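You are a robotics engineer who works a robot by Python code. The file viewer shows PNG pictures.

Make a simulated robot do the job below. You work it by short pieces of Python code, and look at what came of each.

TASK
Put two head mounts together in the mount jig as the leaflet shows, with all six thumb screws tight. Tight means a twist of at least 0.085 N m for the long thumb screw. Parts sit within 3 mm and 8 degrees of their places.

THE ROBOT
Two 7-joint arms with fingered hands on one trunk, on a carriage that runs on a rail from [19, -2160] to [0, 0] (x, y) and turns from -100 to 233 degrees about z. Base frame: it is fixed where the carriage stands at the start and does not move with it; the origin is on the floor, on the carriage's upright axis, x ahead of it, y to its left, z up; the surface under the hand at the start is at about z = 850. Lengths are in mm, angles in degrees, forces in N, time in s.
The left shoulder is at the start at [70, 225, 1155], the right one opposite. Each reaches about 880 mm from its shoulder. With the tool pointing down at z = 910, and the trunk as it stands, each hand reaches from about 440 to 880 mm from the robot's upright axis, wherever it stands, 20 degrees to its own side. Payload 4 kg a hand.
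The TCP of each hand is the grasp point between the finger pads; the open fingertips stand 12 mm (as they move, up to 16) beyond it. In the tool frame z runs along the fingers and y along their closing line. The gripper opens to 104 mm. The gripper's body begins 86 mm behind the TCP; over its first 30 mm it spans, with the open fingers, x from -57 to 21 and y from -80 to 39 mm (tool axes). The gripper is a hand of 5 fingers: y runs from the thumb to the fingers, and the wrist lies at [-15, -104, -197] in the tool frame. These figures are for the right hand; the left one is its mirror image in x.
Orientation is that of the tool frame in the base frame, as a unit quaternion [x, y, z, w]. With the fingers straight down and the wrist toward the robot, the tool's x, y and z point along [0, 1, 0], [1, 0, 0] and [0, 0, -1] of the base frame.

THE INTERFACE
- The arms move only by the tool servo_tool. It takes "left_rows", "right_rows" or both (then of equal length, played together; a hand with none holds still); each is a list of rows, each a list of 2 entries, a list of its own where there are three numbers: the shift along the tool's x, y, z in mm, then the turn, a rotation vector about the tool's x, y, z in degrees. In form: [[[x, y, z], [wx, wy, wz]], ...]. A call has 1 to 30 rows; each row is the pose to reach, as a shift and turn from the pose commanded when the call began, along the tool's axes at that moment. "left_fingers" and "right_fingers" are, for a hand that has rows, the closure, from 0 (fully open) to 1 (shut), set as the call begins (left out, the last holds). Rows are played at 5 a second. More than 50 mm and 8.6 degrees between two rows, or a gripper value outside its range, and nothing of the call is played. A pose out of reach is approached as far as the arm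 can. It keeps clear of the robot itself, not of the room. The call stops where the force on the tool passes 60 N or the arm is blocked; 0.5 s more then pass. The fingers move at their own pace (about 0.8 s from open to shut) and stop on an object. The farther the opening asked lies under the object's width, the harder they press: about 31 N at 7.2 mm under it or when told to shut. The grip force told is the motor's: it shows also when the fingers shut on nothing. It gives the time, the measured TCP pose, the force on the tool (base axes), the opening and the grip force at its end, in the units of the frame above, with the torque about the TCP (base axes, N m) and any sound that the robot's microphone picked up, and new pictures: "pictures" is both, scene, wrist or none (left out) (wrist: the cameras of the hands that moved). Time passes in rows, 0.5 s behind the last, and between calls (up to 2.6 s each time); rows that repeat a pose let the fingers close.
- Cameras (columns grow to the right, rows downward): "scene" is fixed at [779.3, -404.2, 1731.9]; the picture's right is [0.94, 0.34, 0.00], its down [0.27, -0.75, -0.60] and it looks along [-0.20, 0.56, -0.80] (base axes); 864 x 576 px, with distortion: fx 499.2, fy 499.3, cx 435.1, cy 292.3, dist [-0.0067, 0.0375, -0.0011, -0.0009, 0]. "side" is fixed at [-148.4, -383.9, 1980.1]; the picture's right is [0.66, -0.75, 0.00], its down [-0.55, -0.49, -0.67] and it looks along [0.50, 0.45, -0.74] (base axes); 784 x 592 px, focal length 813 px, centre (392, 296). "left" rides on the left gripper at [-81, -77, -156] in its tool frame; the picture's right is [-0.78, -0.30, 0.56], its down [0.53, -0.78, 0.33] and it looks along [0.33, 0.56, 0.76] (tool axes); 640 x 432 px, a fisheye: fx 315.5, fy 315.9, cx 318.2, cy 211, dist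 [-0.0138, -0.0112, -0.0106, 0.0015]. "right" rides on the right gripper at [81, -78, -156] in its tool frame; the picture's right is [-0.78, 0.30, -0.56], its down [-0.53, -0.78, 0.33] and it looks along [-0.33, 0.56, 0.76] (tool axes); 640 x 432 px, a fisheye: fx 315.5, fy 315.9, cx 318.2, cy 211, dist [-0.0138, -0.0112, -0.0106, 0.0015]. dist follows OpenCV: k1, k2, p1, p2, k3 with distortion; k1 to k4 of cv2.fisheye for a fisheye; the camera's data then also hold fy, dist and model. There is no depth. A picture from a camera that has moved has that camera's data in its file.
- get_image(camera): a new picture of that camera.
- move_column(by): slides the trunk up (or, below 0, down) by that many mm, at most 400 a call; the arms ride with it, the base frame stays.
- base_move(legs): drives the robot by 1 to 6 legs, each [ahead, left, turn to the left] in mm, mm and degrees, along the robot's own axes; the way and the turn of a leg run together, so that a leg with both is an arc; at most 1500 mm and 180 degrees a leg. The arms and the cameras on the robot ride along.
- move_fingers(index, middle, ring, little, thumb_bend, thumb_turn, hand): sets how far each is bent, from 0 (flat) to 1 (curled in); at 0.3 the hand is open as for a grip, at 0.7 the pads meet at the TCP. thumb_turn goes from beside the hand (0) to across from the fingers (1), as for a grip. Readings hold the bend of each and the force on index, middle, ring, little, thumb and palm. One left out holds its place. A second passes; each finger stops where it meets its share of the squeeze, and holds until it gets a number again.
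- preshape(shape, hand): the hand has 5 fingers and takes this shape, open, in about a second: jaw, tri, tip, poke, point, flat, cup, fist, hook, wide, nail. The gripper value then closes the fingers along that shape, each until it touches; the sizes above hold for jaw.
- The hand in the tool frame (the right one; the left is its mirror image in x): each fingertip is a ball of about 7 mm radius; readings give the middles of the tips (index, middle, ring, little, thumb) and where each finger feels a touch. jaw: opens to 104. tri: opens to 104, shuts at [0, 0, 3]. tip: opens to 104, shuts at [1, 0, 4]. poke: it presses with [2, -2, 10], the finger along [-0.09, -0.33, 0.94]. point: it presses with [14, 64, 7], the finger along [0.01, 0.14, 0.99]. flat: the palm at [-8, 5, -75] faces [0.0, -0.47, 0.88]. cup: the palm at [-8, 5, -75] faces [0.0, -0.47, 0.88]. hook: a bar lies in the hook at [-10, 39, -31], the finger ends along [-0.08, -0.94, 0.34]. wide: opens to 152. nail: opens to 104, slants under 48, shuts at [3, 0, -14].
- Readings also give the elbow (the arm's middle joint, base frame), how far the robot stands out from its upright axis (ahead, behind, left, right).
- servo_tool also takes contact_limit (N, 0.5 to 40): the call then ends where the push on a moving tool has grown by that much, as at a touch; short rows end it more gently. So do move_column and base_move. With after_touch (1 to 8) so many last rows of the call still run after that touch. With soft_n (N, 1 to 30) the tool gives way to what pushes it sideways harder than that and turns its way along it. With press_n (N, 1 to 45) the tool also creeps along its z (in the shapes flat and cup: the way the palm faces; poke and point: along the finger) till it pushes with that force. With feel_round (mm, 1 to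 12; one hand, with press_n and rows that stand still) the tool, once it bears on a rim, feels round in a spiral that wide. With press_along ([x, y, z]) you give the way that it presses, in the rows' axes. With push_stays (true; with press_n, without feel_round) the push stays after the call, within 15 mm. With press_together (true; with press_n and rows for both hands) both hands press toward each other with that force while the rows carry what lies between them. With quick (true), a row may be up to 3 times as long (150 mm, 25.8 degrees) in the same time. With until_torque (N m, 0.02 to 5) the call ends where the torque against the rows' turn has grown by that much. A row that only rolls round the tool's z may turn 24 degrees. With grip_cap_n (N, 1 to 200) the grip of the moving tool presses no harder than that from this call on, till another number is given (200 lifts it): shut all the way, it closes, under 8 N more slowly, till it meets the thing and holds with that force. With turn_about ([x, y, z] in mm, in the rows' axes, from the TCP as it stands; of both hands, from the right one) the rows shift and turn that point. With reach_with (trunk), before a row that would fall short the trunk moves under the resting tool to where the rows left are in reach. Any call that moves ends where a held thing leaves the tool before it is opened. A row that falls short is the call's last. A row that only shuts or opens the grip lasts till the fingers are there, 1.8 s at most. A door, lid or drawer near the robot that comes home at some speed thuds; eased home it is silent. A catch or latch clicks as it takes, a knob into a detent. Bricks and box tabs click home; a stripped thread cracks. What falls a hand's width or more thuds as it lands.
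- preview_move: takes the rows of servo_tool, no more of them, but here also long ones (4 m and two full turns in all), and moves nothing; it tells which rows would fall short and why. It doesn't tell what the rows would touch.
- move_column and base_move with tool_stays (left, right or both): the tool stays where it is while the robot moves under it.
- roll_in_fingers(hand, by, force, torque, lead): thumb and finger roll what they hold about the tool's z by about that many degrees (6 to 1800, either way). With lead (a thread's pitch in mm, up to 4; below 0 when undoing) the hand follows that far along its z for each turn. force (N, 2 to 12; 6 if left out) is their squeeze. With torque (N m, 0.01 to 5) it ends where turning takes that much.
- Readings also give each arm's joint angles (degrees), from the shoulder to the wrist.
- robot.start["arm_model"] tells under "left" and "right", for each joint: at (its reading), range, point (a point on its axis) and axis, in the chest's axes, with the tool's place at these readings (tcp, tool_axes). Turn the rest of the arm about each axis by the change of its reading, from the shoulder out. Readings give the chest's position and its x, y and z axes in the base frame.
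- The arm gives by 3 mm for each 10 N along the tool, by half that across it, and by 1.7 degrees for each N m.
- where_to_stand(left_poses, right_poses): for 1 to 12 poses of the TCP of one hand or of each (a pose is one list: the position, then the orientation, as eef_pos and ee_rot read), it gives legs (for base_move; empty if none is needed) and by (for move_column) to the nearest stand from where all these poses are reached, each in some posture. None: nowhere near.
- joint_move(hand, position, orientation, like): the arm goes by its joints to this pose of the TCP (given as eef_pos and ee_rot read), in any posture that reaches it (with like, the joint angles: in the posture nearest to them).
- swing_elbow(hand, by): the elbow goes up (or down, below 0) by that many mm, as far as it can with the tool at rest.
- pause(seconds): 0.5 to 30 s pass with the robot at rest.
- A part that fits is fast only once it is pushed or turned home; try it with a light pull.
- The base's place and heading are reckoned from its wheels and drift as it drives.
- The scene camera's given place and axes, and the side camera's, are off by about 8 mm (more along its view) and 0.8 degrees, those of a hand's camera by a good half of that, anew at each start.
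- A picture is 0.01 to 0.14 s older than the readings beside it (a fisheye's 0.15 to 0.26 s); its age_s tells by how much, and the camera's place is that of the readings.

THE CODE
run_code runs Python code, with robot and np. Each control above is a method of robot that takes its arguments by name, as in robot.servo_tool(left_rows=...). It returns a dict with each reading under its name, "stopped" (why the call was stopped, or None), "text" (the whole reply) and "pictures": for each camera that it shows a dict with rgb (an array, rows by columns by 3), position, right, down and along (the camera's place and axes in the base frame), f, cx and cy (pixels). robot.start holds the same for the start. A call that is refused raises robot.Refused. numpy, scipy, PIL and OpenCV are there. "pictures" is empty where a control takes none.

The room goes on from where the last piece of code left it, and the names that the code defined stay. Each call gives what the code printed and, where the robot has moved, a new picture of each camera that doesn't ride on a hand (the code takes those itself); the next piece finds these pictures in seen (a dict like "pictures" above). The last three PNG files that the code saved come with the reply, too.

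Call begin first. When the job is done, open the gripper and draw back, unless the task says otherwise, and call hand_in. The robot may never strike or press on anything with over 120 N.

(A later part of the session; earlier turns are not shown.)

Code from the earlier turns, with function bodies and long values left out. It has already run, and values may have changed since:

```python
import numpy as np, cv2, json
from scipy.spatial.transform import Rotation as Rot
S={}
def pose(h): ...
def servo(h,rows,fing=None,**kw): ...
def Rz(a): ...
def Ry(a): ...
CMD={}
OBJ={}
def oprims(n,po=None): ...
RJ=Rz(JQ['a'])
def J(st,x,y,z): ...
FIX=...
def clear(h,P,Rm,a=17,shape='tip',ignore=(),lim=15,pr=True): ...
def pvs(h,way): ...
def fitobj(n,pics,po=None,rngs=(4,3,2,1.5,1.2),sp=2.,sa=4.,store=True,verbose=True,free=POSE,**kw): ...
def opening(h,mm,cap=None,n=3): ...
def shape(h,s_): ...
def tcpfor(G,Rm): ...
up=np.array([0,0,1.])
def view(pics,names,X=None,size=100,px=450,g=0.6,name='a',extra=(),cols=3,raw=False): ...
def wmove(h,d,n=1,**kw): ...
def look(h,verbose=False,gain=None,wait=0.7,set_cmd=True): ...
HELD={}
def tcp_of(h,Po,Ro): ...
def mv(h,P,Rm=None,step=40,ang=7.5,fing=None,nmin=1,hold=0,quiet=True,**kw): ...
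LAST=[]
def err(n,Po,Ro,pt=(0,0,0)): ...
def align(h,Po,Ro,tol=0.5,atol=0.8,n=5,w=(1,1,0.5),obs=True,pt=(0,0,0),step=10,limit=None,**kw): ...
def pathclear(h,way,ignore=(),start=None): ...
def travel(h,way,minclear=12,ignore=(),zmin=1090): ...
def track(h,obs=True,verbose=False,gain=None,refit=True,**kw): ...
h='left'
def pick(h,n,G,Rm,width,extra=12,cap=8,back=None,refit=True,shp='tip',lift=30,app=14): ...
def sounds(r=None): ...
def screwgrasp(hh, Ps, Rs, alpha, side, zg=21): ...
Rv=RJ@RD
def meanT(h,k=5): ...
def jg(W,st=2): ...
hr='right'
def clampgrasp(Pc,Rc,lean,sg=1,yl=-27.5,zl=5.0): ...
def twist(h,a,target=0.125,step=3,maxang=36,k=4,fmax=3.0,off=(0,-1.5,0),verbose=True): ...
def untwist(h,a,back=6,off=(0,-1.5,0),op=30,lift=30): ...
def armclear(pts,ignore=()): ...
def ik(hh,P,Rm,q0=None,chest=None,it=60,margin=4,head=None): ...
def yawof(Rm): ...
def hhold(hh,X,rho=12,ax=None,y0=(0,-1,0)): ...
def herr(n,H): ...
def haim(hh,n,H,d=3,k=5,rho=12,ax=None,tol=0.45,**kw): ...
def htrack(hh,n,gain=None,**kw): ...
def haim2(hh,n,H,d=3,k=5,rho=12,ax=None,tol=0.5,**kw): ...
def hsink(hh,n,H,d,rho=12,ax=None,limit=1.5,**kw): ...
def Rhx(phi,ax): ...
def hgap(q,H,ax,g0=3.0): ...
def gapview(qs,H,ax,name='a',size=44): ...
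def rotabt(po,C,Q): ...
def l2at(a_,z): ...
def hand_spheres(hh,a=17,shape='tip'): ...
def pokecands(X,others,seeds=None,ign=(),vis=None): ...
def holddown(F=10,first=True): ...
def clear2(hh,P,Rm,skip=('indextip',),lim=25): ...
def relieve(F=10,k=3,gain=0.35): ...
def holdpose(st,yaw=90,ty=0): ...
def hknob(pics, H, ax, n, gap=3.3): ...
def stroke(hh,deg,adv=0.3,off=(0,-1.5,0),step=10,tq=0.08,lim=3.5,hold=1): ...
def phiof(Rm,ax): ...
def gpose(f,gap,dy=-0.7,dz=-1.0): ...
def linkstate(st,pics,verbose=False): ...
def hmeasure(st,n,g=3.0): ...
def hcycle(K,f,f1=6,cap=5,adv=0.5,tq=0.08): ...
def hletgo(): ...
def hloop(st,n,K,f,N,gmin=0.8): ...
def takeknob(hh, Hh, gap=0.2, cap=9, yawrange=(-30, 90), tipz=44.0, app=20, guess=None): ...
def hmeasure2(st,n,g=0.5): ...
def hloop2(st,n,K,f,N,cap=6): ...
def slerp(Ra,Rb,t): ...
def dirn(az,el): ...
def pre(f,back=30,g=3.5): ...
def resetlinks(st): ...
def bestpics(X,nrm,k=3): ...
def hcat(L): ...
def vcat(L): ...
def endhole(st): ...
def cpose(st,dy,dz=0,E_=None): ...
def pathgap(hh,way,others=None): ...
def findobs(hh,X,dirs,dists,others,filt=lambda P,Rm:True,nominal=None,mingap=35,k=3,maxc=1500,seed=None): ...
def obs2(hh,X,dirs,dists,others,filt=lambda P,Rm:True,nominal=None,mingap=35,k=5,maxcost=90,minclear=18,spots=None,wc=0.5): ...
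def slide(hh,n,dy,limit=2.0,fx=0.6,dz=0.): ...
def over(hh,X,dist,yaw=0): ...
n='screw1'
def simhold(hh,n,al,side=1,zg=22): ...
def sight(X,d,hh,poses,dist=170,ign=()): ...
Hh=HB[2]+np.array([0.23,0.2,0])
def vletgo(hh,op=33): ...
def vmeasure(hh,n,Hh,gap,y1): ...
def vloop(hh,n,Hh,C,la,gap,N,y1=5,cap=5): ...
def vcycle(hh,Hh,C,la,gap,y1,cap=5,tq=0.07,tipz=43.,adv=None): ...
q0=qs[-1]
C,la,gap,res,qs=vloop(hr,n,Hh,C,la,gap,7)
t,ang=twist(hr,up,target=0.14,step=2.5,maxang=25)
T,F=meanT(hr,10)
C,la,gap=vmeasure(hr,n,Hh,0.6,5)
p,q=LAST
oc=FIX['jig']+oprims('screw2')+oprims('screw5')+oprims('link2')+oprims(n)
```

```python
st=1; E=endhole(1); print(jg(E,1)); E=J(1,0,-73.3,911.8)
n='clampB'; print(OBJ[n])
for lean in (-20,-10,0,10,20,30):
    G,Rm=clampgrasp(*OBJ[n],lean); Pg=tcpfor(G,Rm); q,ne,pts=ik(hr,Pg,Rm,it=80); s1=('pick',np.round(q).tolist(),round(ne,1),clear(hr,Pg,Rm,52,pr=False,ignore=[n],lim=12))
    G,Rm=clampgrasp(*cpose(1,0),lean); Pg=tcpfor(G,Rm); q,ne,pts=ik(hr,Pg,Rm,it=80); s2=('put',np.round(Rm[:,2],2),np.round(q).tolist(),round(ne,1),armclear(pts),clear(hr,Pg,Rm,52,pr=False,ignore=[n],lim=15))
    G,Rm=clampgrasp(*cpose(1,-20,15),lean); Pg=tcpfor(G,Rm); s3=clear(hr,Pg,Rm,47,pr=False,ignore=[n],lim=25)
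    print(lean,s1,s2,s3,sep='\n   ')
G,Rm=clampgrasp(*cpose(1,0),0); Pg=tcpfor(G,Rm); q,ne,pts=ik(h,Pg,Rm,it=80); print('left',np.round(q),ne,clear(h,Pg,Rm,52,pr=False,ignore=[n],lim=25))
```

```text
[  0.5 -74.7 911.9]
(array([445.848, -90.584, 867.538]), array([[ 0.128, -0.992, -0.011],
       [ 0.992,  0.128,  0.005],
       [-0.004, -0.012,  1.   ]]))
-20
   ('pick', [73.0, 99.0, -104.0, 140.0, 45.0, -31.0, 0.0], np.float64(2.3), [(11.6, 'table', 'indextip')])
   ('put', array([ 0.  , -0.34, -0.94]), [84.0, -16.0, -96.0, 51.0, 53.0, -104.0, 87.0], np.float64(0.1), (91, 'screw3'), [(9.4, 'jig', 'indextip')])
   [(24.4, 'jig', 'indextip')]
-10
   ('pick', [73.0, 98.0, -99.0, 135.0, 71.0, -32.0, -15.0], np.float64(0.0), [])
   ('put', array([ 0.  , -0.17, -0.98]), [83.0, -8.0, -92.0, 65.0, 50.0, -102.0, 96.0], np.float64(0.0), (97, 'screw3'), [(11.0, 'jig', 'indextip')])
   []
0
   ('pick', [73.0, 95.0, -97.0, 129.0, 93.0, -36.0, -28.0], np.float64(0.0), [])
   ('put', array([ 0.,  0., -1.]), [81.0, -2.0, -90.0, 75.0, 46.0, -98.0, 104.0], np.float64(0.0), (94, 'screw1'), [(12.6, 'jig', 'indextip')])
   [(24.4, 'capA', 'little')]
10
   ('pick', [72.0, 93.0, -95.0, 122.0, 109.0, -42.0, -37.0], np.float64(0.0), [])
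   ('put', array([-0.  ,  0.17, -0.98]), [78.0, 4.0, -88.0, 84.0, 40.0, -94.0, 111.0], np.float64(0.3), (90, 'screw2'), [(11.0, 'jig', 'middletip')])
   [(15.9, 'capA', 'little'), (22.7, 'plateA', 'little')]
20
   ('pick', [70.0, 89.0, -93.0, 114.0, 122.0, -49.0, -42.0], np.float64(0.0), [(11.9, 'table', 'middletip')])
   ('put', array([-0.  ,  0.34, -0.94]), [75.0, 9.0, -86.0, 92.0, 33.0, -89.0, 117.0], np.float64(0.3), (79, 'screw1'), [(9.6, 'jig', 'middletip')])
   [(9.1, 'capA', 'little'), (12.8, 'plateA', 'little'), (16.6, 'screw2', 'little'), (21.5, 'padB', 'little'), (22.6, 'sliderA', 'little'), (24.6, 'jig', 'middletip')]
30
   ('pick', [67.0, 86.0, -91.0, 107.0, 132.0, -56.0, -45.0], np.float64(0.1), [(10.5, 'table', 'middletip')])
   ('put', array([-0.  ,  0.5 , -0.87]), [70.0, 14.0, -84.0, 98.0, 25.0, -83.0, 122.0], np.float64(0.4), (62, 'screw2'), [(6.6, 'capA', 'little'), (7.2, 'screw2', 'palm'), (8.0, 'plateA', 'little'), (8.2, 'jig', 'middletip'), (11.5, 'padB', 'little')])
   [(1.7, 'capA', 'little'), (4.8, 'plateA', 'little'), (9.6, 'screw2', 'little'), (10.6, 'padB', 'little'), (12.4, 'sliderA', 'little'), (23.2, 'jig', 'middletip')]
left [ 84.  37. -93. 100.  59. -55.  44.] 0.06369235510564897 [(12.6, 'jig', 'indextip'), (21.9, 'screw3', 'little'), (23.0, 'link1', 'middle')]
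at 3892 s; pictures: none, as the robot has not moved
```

```python
P0,R0_=CMD[hr]; shape(hr,'tip'); opening(hr,90)
G,Rg=clampgrasp(*OBJ[n],0); Pg=tcpfor(G,Rg)
way=[(P0+[0,-10,40],P0 is None or R0_),(np.array([490,20,1020.]),Rz(85)@Rv),(Pg+[0,0,80],Rg)]
travel(hr,way,zmin=1100)
ps=[look(h,gain=1)]; wmove(h,[0,10,40],2); ps.append(look(h,gain=1)); fitobj('screw0',ps,sp=1,sa=2,occ=FIX['jig']); print(OBJ['screw0'][0],OBJ['screw0'][1][:,2]); view(ps,['screw0'],size=110,px=420,raw=True,cols=4)
for hh in (hr,h):
  for side in (1,-1):
    for al in (45,52,60,70,80,90,100,115):
        G,Rm=screwgrasp(hh,*OBJ['screw0'],al,side,22); P=tcpfor(G+[0,0,3],Rm); q,ne,pts=ik(hh,P,Rm,it=60)
        print(hh,side,al,'yaw',round(yawof(Rm)),np.round(q).tolist(),round(ne,1),armclear(pts,['screw0']),[x for x in clear(hh,P,Rm,17,pr=False,ignore=['screw0'],lim=14) if x[1]!='table'])
```

```text
at [473. -94. 956.] elbow [309.7, -473.4, 1191.2] clear (99,) arm (215, 'clampB')
  fit screw0 n 315 med 0.25 d [ 0.67 -0.32 -0.54] da [ 0.1 -0.   0.1] sd [0.49 0.23 0.55 0.93 0.73 0.5 ]
[525.598 279.222 868.265] [ 0.921  0.318 -0.223]
right 1 45 yaw 109 [75.0, -19.0, -88.0, 6.0, 139.0, -111.0, -71.0] 55.5 (53, 'clampA') [(-13.5, 'leaflet', 'palm'), (3.4, 'jig', 'indextip')]
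right 1 52 yaw 109 [77.0, -19.0, -84.0, 6.0, 132.0, -111.0, -72.0] 42.3 (50, 'leaflet') [(-10.9, 'leaflet', 'palm'), (3.4, 'jig', 'indextip')]
right 1 60 yaw 109 [76.0, -11.0, -82.0, 6.0, 129.0, -100.0, -65.0] 25.8 (36, 'leaflet') [(2.9, 'leaflet', 'wrist'), (3.4, 'jig', 'indextip')]
right 1 70 yaw 109 [76.0, -2.0, -80.0, 9.0, 124.0, -91.0, -61.0] 5.9 (24, 'leaflet') [(3.5, 'jig', 'indextip'), (11.5, 'leaflet', 'wrist')]
right 1 80 yaw 109 [75.0, 10.0, -80.0, 38.0, 118.0, -77.0, -53.0] 0.1 (32, 'leaflet') [(3.6, 'jig', 'indextip')]
right 1 90 yaw 109 [74.0, 17.0, -81.0, 55.0, 111.0, -67.0, -48.0] 0.0 (46, 'leaflet') [(2.9, 'jig', 'index')]
right 1 100 yaw 109 [74.0, 22.0, -82.0, 67.0, 102.0, -58.0, -43.0] 0.2 (52, 'screw1') [(-1.1, 'jig', 'index')]
right 1 115 yaw 109 [75.0, 28.0, -86.0, 82.0, 85.0, -47.0, -33.0] 0.1 (44, 'screw1') [(-7.1, 'jig', 'index'), (9.6, 'capA', 'palm'), (11.6, 'plateA', 'thumb')]
right -1 45 yaw -71 [84.0, -19.0, -143.0, 14.0, 129.0, -111.0, 105.0] 111.1 (44, 'capA') [(-43.4, 'leaflet', 'cam'), (3.6, 'jig', 'thumbtip')]
right -1 52 yaw -71 [84.0, -19.0, -143.0, 13.0, 129.0, -111.0, 108.0] 93.1 (49, 'capA') [(-29.8, 'leaflet', 'cam'), (3.6, 'jig', 'thumbtip')]
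right -1 60 yaw -71 [85.0, -19.0, -143.0, 13.0, 128.0, -111.0, 112.0] 73.3 (50, 'capB') [(-12.0, 'leaflet', 'cam'), (3.6, 'jig', 'thumbtip')]
right -1 70 yaw -71 [86.0, -19.0, -143.0, 14.0, 127.0, -111.0, 116.0] 51.7 (52, 'screw3') [(3.5, 'jig', 'thumbtip'), (13.3, 'leaflet', 'cam')]
right -1 80 yaw -71 [83.0, -19.0, -118.0, 14.0, 98.0, -111.0, 123.0] 31.1 (50, 'screw3') [(3.4, 'jig', 'thumbtip'), (8.3, 'plateA', 'little')]
right -1 90 yaw -71 [81.0, -19.0, -104.0, 16.0, 80.0, -111.0, 129.0] 12.1 (49, 'screw3') [(-1.0, 'plateA', 'little'), (3.2, 'jig', 'thumb'), (10.2, 'padB', 'little'), (10.7, 'capA', 'little')]
right -1 100 yaw -71 [82.0, -15.0, -102.0, 29.0, 75.0, -110.0, 142.0] 0.4 (47, 'screw3') [(-9.2, 'plateA', 'little'), (-1.0, 'jig', 'ring'), (1.5, 'capA', 'palm'), (1.7, 'padB', 'little'), (5.9, 'sliderA', 'little'), (9.4, 'screw2', 'palm')]
right -1 115 yaw -71 [82.0, -7.0, -100.0, 51.0, 66.0, -109.0, 162.0] 0.1 (39, 'screw3') [(-16.3, 'screw2', 'palm'), (-10.7, 'jig', 'ring'), (-9.4, 'plateA', 'little'), (-7.4, 'capA', 'palm'), (-6.5, 'padB', 'little'), (-5.2, 'sliderA', 'little'), (-0.4, 'link2', 'little')]
left 1 45 yaw -71 [78.0, -5.0, -105.0, 14.0, 149.0, -101.0, -61.0] 148.6 (5, 'jig') [(-19.2, 'leaflet', 'wrist'), (3.6, 'jig', 'thumbtip')]
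left 1 52 yaw -71 [73.0, -13.0, -105.0, 6.0, 146.0, -108.0, -78.0] 232.0 (-36, 'capA') [(0.3, 'leaflet', 'palm'), (3.6, 'jig', 'thumbtip')]
left 1 60 yaw -71 [69.0, -19.0, -104.0, 6.0, 141.0, -111.0, -95.0] 63.9 (22, 'screw3') [(3.6, 'jig', 'thumbtip'), (11.8, 'leaflet', 'palm')]
left 1 70 yaw -71 [78.0, -11.0, -97.0, 6.0, 136.0, -101.0, -81.0] 173.2 (16, 'plateA') [(3.5, 'jig', 'thumbtip')]
left 1 80 yaw -71 [79.0, -7.0, -92.0, 14.0, 128.0, -90.0, -75.0] 21.3 (32, 'screw3') [(3.4, 'jig', 'thumbtip')]
left 1 90 yaw -71 [79.0, -1.0, -89.0, 25.0, 124.0, -83.0, -75.0] 0.1 (37, 'screw3') [(1.1, 'jig', 'thumb')]
left 1 100 yaw -71 [79.0, 10.0, -89.0, 49.0, 118.0, -69.0, -70.0] 0.0 (45, 'screw3') [(-1.9, 'jig', 'thumb')]
left 1 115 yaw -71 [79.0, 19.0, -91.0, 69.0, 108.0, -52.0, -65.0] 0.2 (45, 'screw3') [(-9.3, 'jig', 'thumb'), (9.3, 'capA', 'palm'), (10.4, 'plateA', 'index')]
left -1 45 yaw 109 [86.0, -19.0, -127.0, 22.0, 105.0, -111.0, 94.0] 112.4 (43, 'screw2') [(0.4, 'leaflet', 'wrist'), (3.4, 'jig', 'indextip')]
left -1 52 yaw 109 [85.0, -19.0, -121.0, 21.0, 98.0, -111.0, 98.0] 95.9 (44, 'screw2') [(3.4, 'jig', 'indextip'), (5.2, 'leaflet', 'wrist')]
left -1 60 yaw 109 [83.0, -19.0, -113.0, 21.0, 88.0, -111.0, 102.0] 77.2 (47, 'screw2') [(3.4, 'jig', 'indextip'), (13.8, 'leaflet', 'cam')]
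left -1 70 yaw 109 [82.0, -19.0, -103.0, 22.0, 76.0, -111.0, 107.0] 54.4 (50, 'screw2') [(3.5, 'jig', 'indextip')]
left -1 80 yaw 109 [80.0, -19.0, -93.0, 24.0, 64.0, -111.0, 112.0] 32.5 (51, 'screw1') [(3.6, 'jig', 'indextip'), (9.0, 'plateA', 'little')]
left -1 90 yaw 109 [79.0, -19.0, -90.0, 26.0, 57.0, -110.0, 118.0] 11.5 (49, 'screw1') [(-1.2, 'jig', 'middle'), (5.7, 'plateA', 'little'), (7.9, 'capA', 'little'), (11.1, 'padB', 'little')]
left -1 100 yaw 109 [82.0, -15.0, -101.0, 38.0, 67.0, -106.0, 131.0] 0.2 (46, 'screw1') [(-4.1, 'jig', 'middle'), (-0.7, 'plateA', 'little'), (2.1, 'padB', 'little'), (6.4, 'sliderA', 'little'), (10.0, 'capA', 'little')]
left -1 115 yaw 109 [45.0, -19.0, -35.0, 63.0, -27.0, -111.0, 110.0] 17.7 (16, 'screw1') [(-8.9, 'screw2', 'palm'), (-5.7, 'padB', 'little'), (-5.7, 'plateA', 'little'), (-4.0, 'jig', 'index'), (0.6, 'capA', 'palm'), (2.6, 'sliderA', 'little'), (8.9, 'screw1', 'wrist')]
at 3900 s; pictures: scene, side, a.png
```

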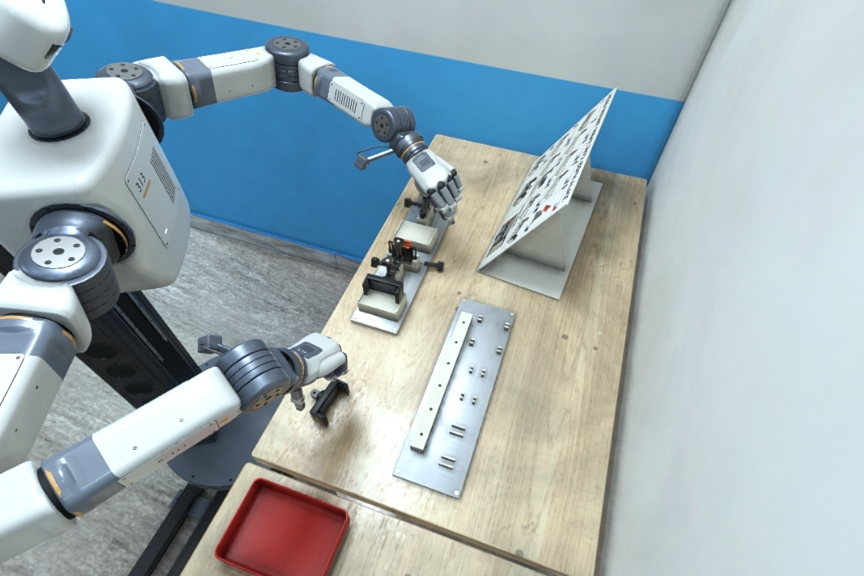

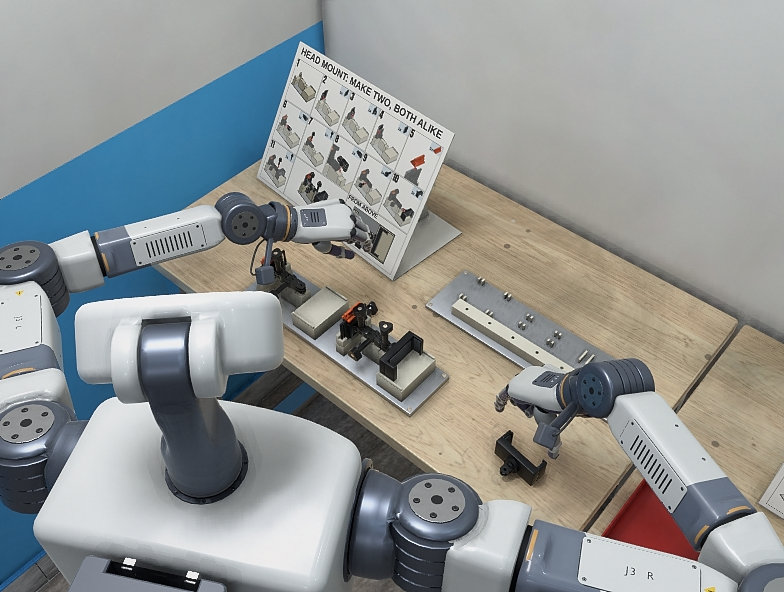

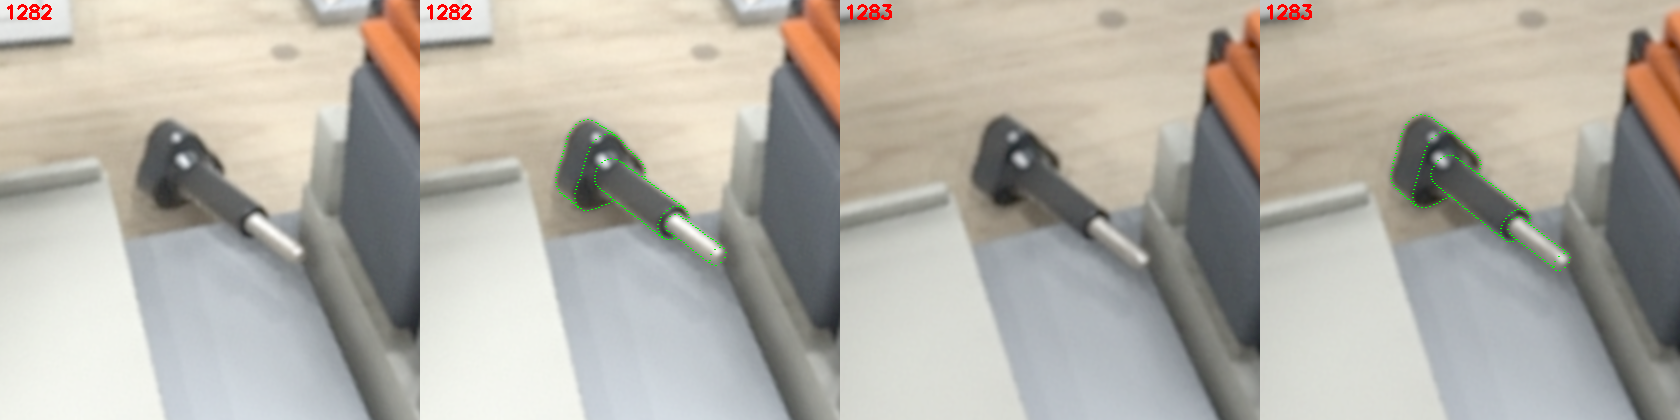

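```python
way=[(CMD[h][0]*[1,1,0]+[-10,10,1050],CMD[h][1]),(np.array([450,500,1060.]),Rz(-20)@Rv),(np.array([350,640,1040.]),Rz(5)@Rv)]
travel(h,way,zmin=1100); print(S['left_joint angles'],clear(h,*CMD[h],17,lim=120,pr=False))
p1=look(hr,gain=1); mv(hr,Pg+[0,0,48],Rg); p2=look(hr,gain=1); print(p1['nm'],p2['nm'],S['right_joint angles'])
Pc,Rc=OBJ[n]; yaw=np.degrees(np.arctan2(Rc[1,0],Rc[0,0])); OBJ[n]=(np.array([Pc[0],Pc[1],868.4]),Rz(yaw)); fitobj(n,[p1,p2],sp=1.5,sa=2,free=['x','y','z','rz']); print(OBJ[n][0])
view([p1,p2],[n],size=120,px=450,raw=True,cols=4)
```

```text
at [ 350.  640. 1040.] elbow [-63.8, 569.8, 1210.4] clear (99,) arm (111, 'sidewall')
[101.4, 66.1, -95.8, 85.4, 97.8, -57.9, -5.5] [(111.1, 'sidewall', 'palm')]
583 483 [72.6, 98.0, -86.1, 131.5, 98.3, -43.9, -26.9]
  fit clampB n 684 med 0.18 d [-0.01  0.48  0.07] da [ 0.   0.  -0.4] sd [0.12 0.11 0.28 0.1 ]
[445.858 -89.967 868.466]
at 3907 s; pictures: scene, side, a.png
```

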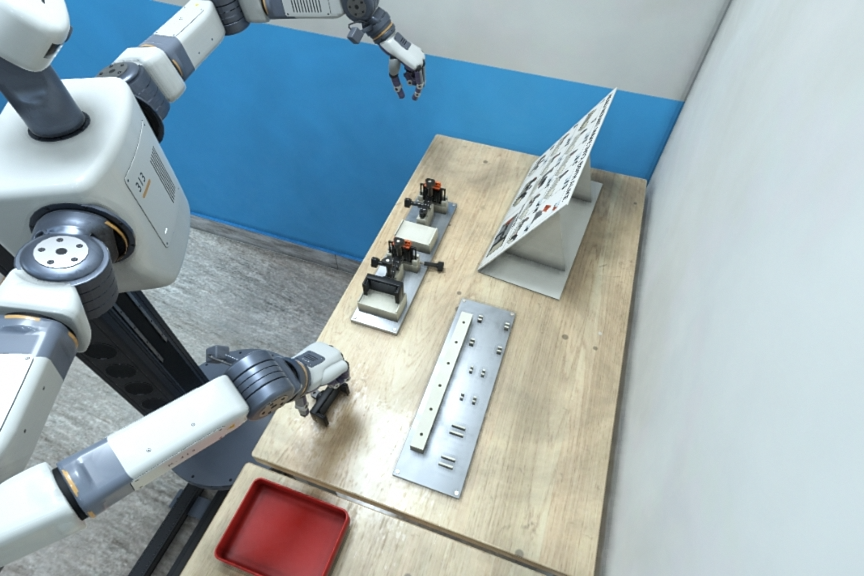

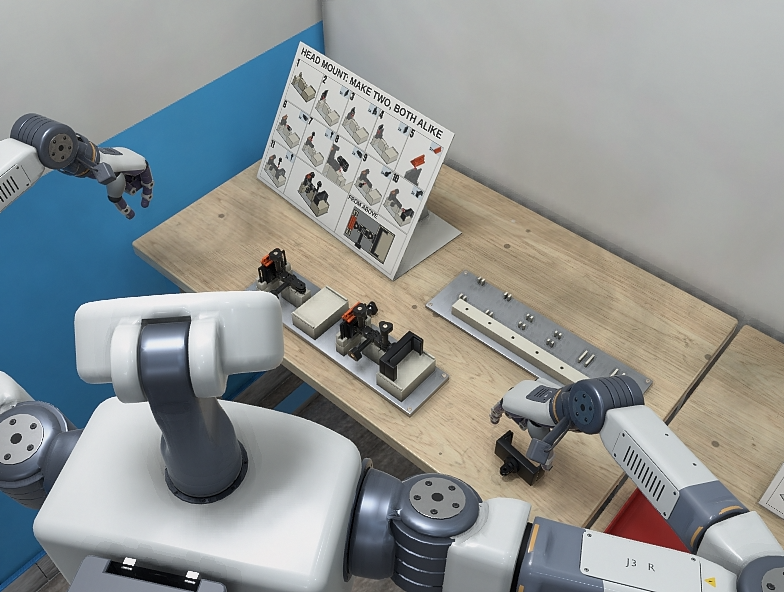

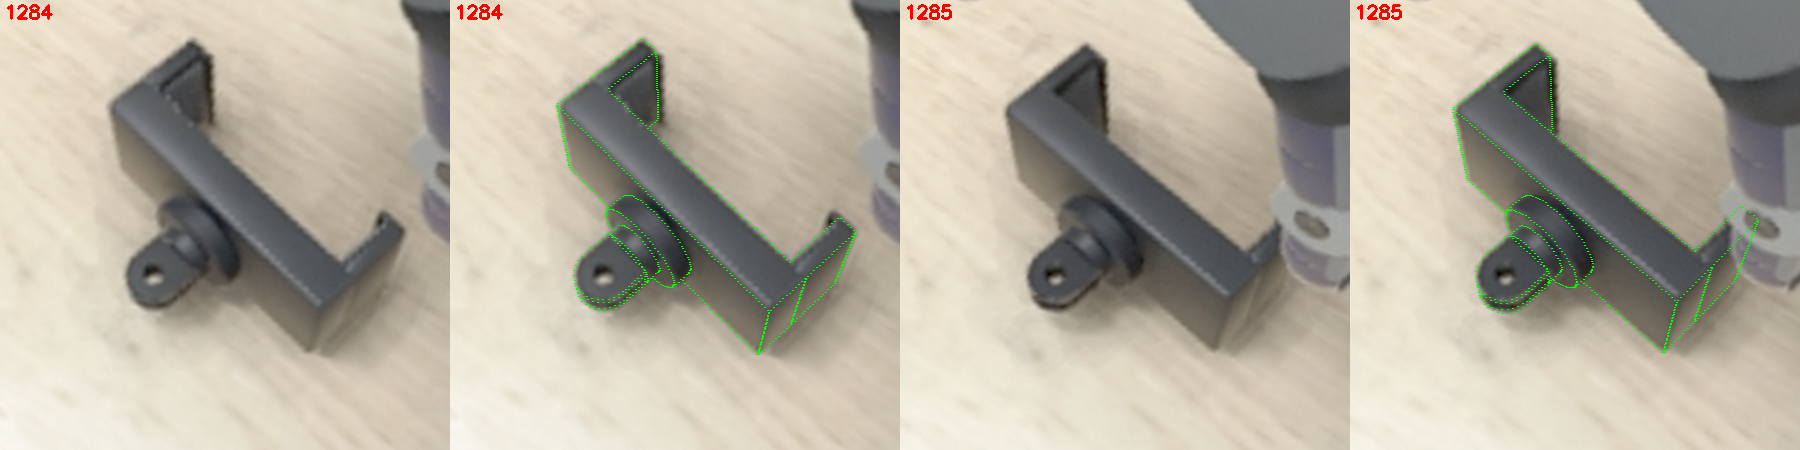

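```python
G,Rg=clampgrasp(*OBJ[n],0)
p=pick(hr,n,G,Rg,78,extra=12,cap=9,app=26,lift=30); print(HELD[hr])
P2,R2=tcp_of(hr,*cpose(1,-19,15)); P0,R0_=CMD[hr]
way=[(P0*[1,1,0]+[0,0,1030],R0_),(np.array([540,80,1040.]),Rz(40)@Rv),(P2*[1,1,0]+[0,0,1030],R2),(P2,R2)]
print(pvs(hr,way+[tcp_of(hr,*cpose(1,0,0))]),pathclear(hr,way),pathgap(hr,way)); view([p],[n],size=120,px=450,raw=True,cols=2)
```

```text
clear []
  fine 1 e [-0.39 -0.21 -0.01] ea [ 0.09  0.12 -0.25] nm 445
  fit clampB n 615 med 0.19 d [0.08 0.13 0.  ] da [ 0.  0. -0.] sd [0.04 0.06 0.09]
  at grasp e [-0.81  1.   -1.24]
  fine 2 e [-0.24 -0.52 -0.07] ea [-0.14  0.07 -0.08] nm 414
  grip open 72.7 force 9.4 ff [9.4, 0.1, 0.0, 0.0, 9.5, 0.0] F [-0.1, 0.7, 0.5] tips [ 0.5 43.9  4.1] [  0.2 -44.8   3.1] None
  fit clampB n 232 med 0.14 d [-0.34  0.21 -0.38] da [-0.1  0.4 -0.2] sd [0.21 0.19 0.4  0.45 0.28 0.17]
  open 73.0 [9.3, 0.0, 0.0, 0.0, 9.3, 0.1]
('clampB', array([27.664,  0.793,  8.616]), array([[-0.003,  1.   , -0.005],
       [ 1.   ,  0.003, -0.001],
       [-0.001, -0.005, -1.   ]]))
ok (25.6, 'capA', 'little', [481.0, 339.0, 936.0]) 120.99821712364616
at 3920 s; pictures: scene, side, a.png
```

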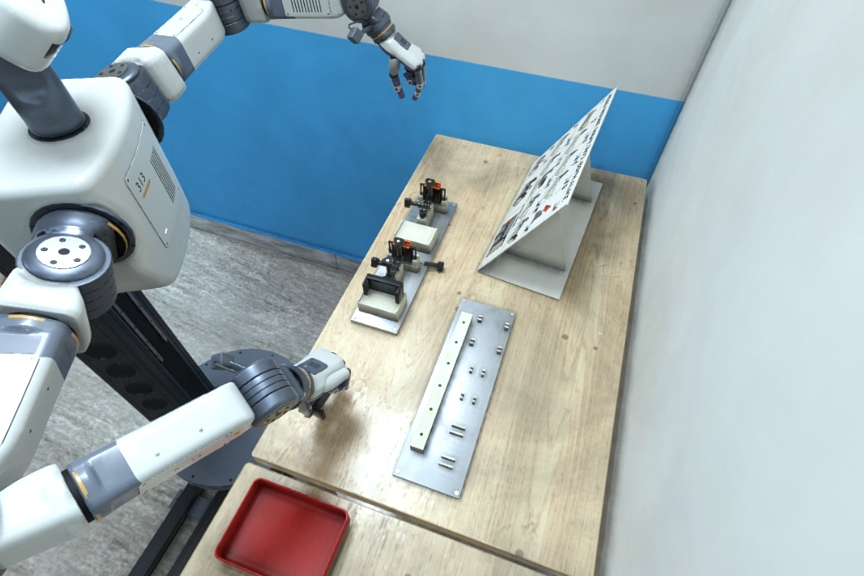

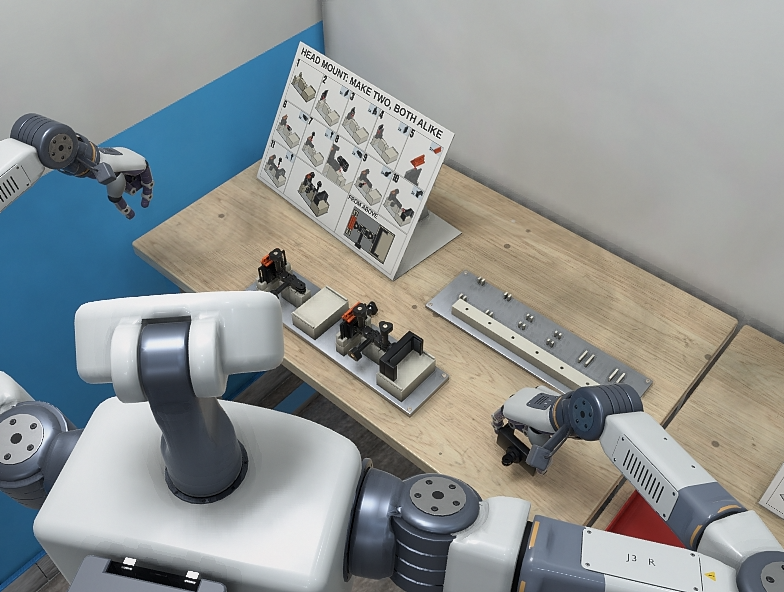

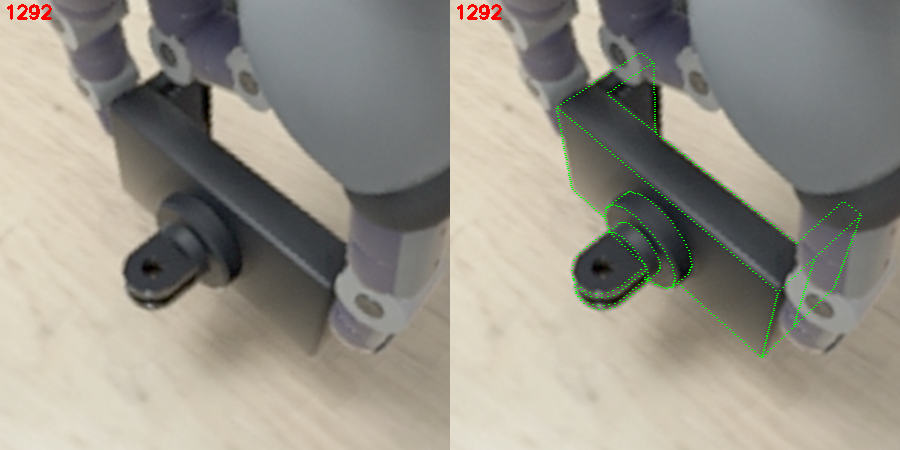

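```python
travel(hr,way,zmin=1120); print(S['right_joint angles'])
pa=track(hr,obs=False,gain=1); print(pa['nm'],err(n,*cpose(1,-19,15)))
align(hr,*cpose(1,-19,6),obs=False,n=3,step=5,tol=0.45); pb=LAST[0]
OBJ['link1']=(J(1,0,-45.6,911.9),RJ@Ry(90))
oc=FIX['jig']+oprims('screw3')+oprims('screw4')+oprims('link0')+oprims(n)
for i in range(2): po=fitobj('link1',[pa,pb],sp=1,sa=2,occ=oc,free=['x','y','rz'])
print(jg(endhole(1),1),Rot.from_matrix(RJ.T@po[1]@Ry(-90)).as_rotvec(degrees=True))
view([pb],[n,'link1'],X=E+RJ@[0,-12,0],size=100,px=640,raw=True,cols=2)
```

```text
at [481. 339. 936.] elbow [458.7, 16.5, 1137.8] clear (25.6, 'capA', 'little') arm (100, 'screw1')
[84.8, 0.9, -89.7, 80.5, 49.2, -100.6, 105.0]
752 (array([-3.067,  2.144,  0.854]), array([-0.311,  0.025,  0.617]))
  align 0 e [ 1.45 -1.46 -0.15] ea [ 0.2 -0.1  0.2] F [0.6, 0.3, 0.3]
  align 1 e [ 0.2  -0.64  0.48] ea [0.1 0.  0.2] F [0.8, 0.0, -1.0]
  align 2 e [-0.32 -0.23  0.05] ea [ 0.2 -0.1 -0.3] F [-0.4, 0.9, -0.5]
  fit link1 n 174 med 0.19 d [ 0.01 -0.33 -0.  ] da [0.  0.  0.6] sd [0.1  0.1  0.55]
  fit link1 n 179 med 0.19 d [-0.02 -0.03 -0.  ] da [0.  0.  0.1] sd [0.1  0.1  0.54]
[  0.2 -74.  911.9] [0.    0.    0.699]
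at 3933 s; pictures: scene, side, a.png
```

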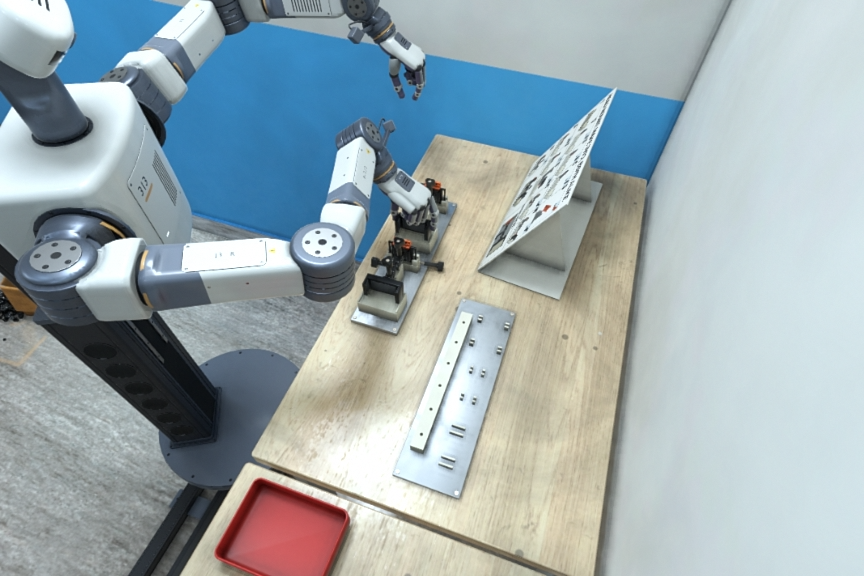

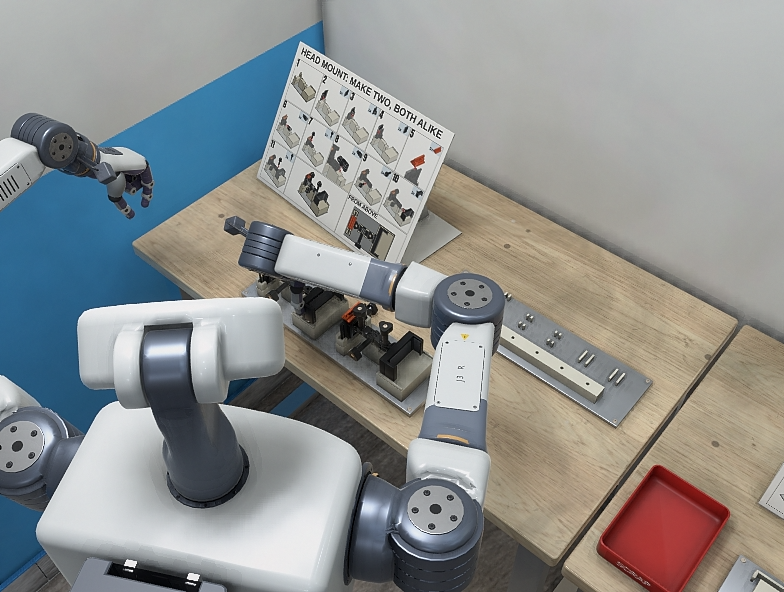

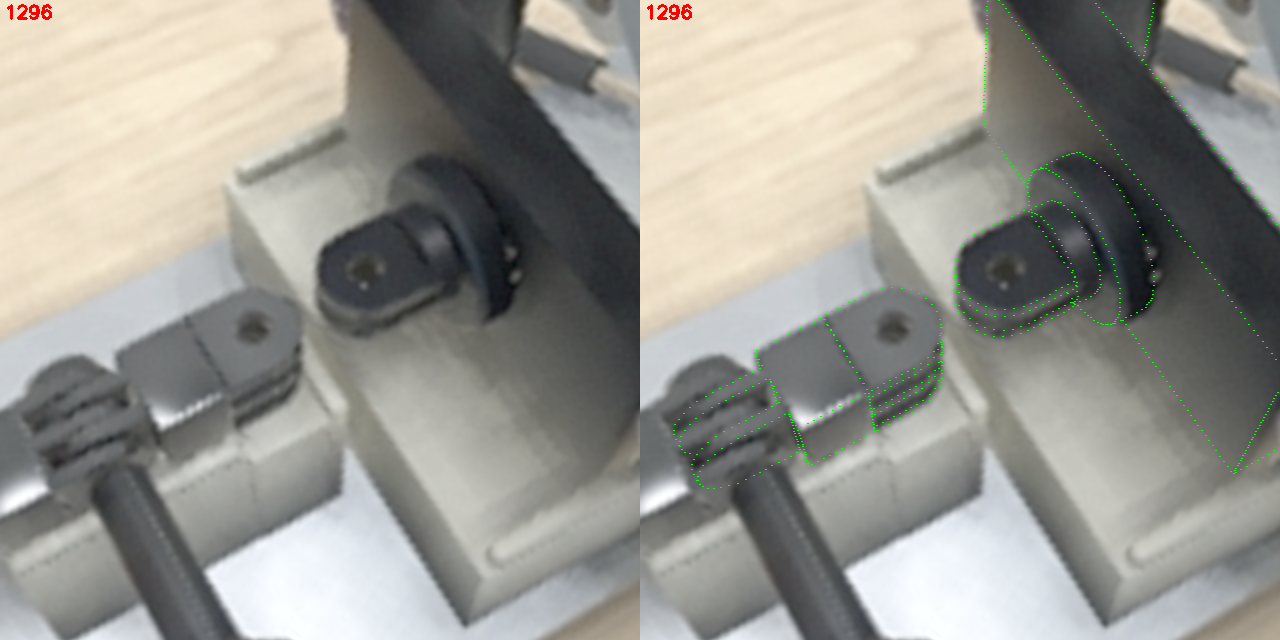

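```python
E=endhole(1); E[2]=911.8
P2,R2=tcp_of(hr,*cpose(1,-18.5,-2.5)); r=mv(hr,P2+RJ@[0.2,0,0],R2,step=0.6,contact_limit=2.0)
p=track(hr,obs=False,gain=1); print(err(n,*cpose(1,-18.5,0)),meanT(hr,4)[1],S['right_finger forces'])
r=servo(hr,[[[0,0,0],[0,0,0]]]*8,press_n=2.0); CMD[hr]=pose(hr); print(pose(hr)[0],meanT(hr,4),sounds(r))
p=track(hr,obs=False,gain=1); print(p['Pt'],HELD[hr][1],err(n,*cpose(1,-18.5,0)))
view([p],[n,'link1'],X=E+RJ@[0,-22,0],size=130,px=640,raw=True,cols=2)
```

```text
(array([ 1.009, -0.587, -1.632]), array([ 0.689,  0.259, -0.303])) [-0.4    0.2    0.025] [9.0, 0.1, 0.1, 0.0, 8.8, 0.1]
[480.9 339.  920.3] (array([ 0.003,  0.04 , -0.01 ]), array([-0.05 ,  0.075,  2.2  ])) []
[481.661 339.    919.03 ] [26.869  1.263  9.261] (array([ 1.114, -0.767, -1.898]), array([ 0.813,  0.032, -0.17 ]))
at 3943 s; pictures: scene, side, a.png
```

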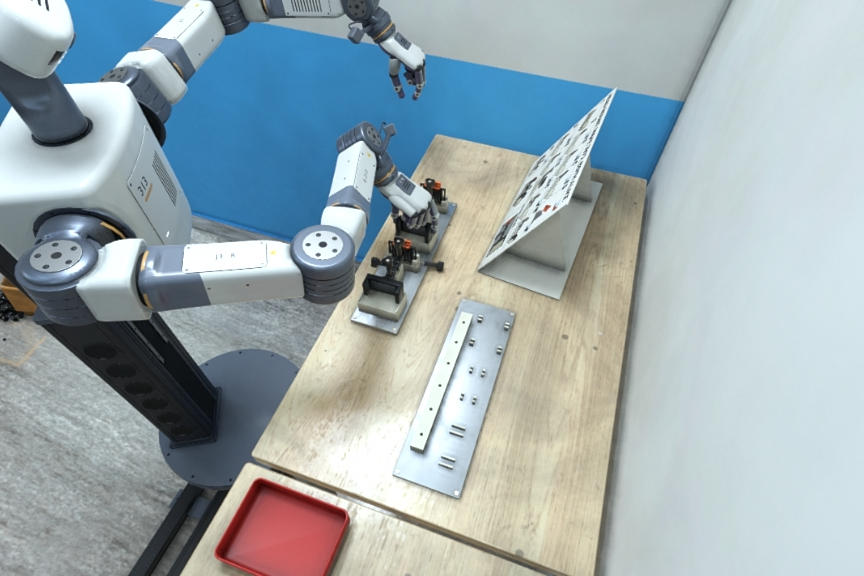

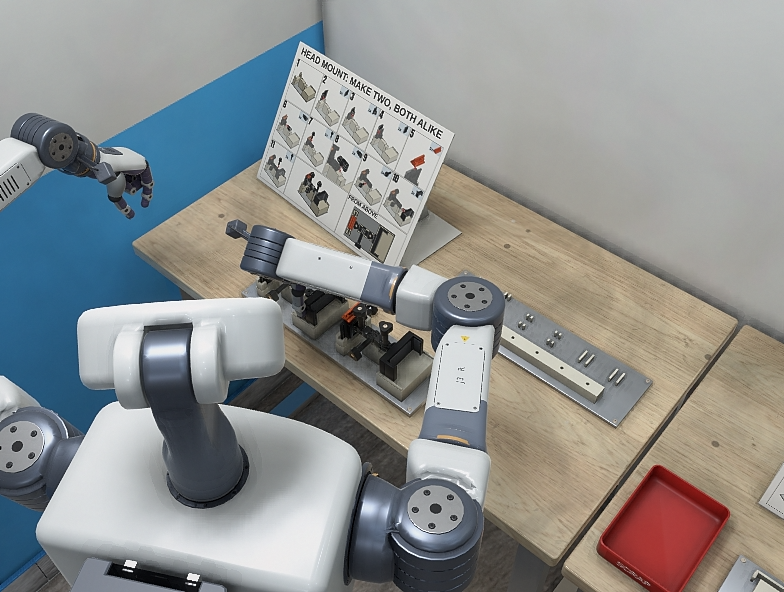

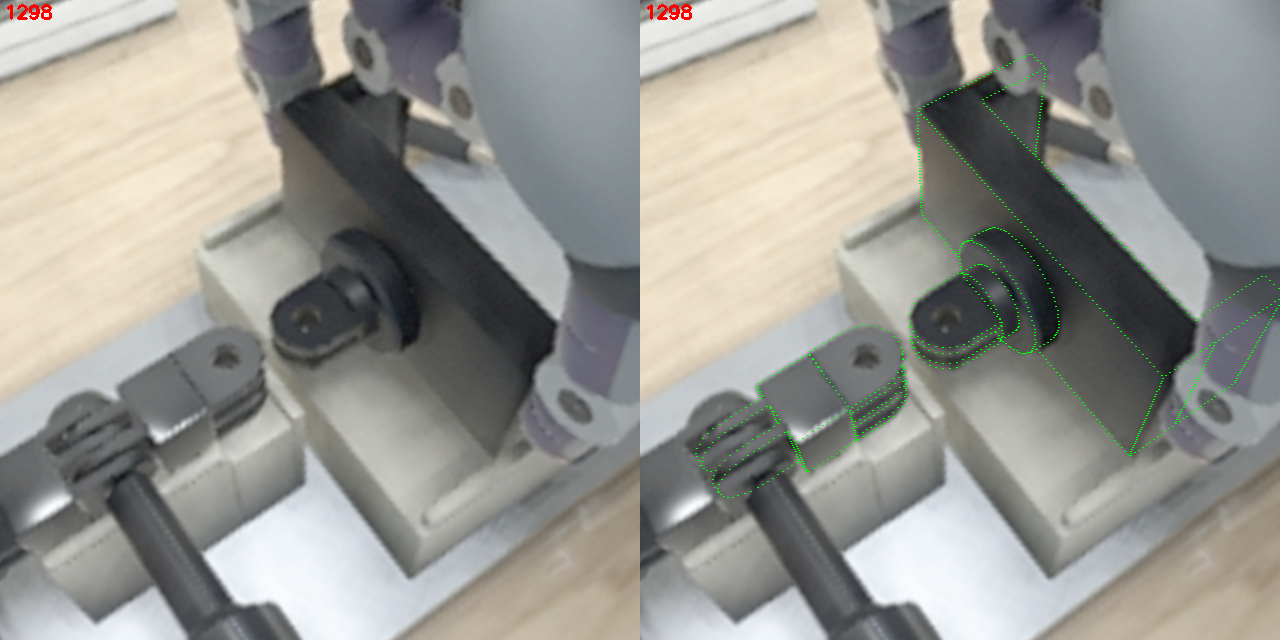

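```python
def fixz(n,p,z=911.5):
    P,Rm=OBJ[n]; c=P+Rm@[0,-20,0]; d=c-p['position']; return P+d*(z-P[2])/d[2]
ps=[]
for dy,dz in ((3.0,0.2),(4.5,0),(6,0)):
    r,pa=slide(hr,n,dy,fx=0,dz=dz); ps.append(pa); print('   at true height',np.round(RJ.T@(fixz(n,pa)-E),2))
    if r['stopped']: break
view(ps,[],X=E+RJ@[0,-8,0],size=70,px=500,raw=True,cols=3)
```

```text
slide e [  1.32 -17.05  -1.78] [ 1.   0.5 -0.1] F [ 0.5 -0.3  2.4] [9.2, 0.1, 0.0, 0.0, 8.7, 0.0] []
   at true height [  0.6  -16.39  -0.3 ]
  slide e [  1.43 -11.87  -2.06] [ 0.9  0.2 -0.6] F [ 0.5 -0.4  1.9] [9.3, 0.0, 0.0, 0.0, 8.9, 0.0] []
   at true height [  0.57 -11.08  -0.3 ]
  [resync] err 1.8 mm 0.1 deg pos [481.7 350.8 919.8] F [2.2, -0.5, 0.7] T [0.02, -0.01, 0.02] stopped in row 6 (right hand): the force on the tool changed by as much as was asked; the commanded 
  slide e [ 1.   -9.31 -2.7 ] [0.4 0.6 0.1] F [ 0.3 -0.3  2.2] [9.2, 0.0, 0.0, 0.1, 8.7, 0.0] []
   at true height [-0.16 -8.23 -0.3 ]
at 3956 s; pictures: scene, side, a.png
```

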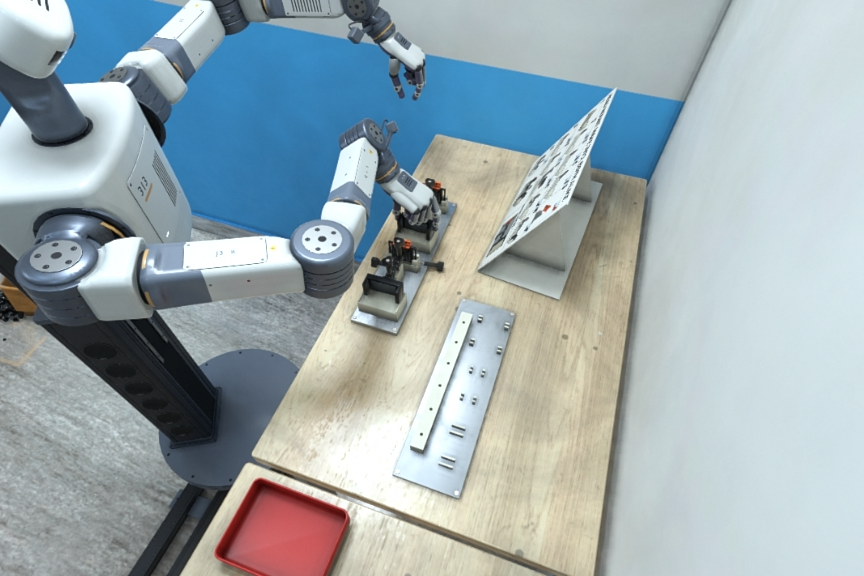

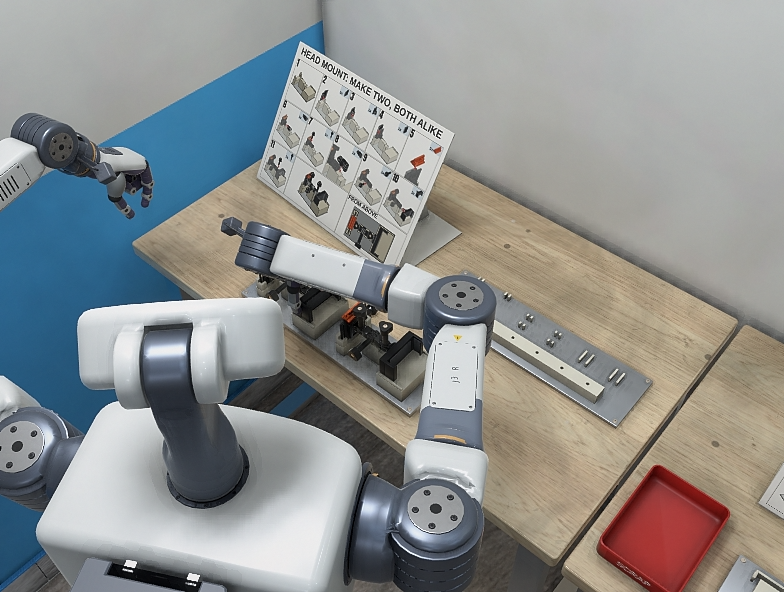

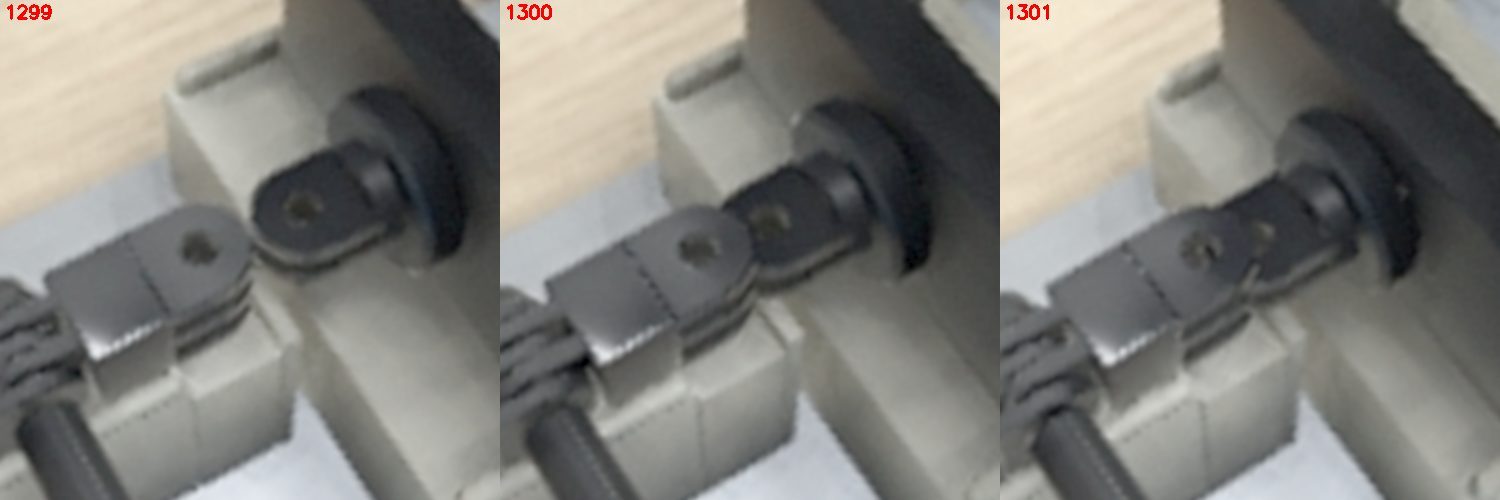

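```python
ps=[]
r,pa=slide(hr,n,4.0,fx=0,dz=0.35,limit=2.5); ps.append(pa); e=RJ.T@(fixz(n,pa)-E); print('   at true height',np.round(e,2))
if not r['stopped']:
    r,pa=slide(hr,n,-e[1]-1.0,fx=0,limit=2.5); ps.append(pa); e=RJ.T@(fixz(n,pa)-E); print('   at true height',np.round(e,2))
view(ps,[],X=E+RJ@[0,-8,0],size=70,px=560,raw=True,cols=3)
```

```text
slide e [ 0.68 -5.73 -1.85] [-0.1  0.2  0. ] F [0.4 0.2 0.2] [8.9, 0.0, 0.0, 0.0, 8.3, 0.1] []
   at true height [-0.08 -5.02 -0.3 ]
  slide e [ 1.26 -1.59 -1.42] [ 0.5  0.2 -0.2] F [-0.2 -0.1 -0.2] [9.0, 0.0, 0.0, 0.1, 9.0, 0.0] []
   at true height [ 0.71 -1.07 -0.3 ]
at 3964 s; pictures: scene, side, a.png
```

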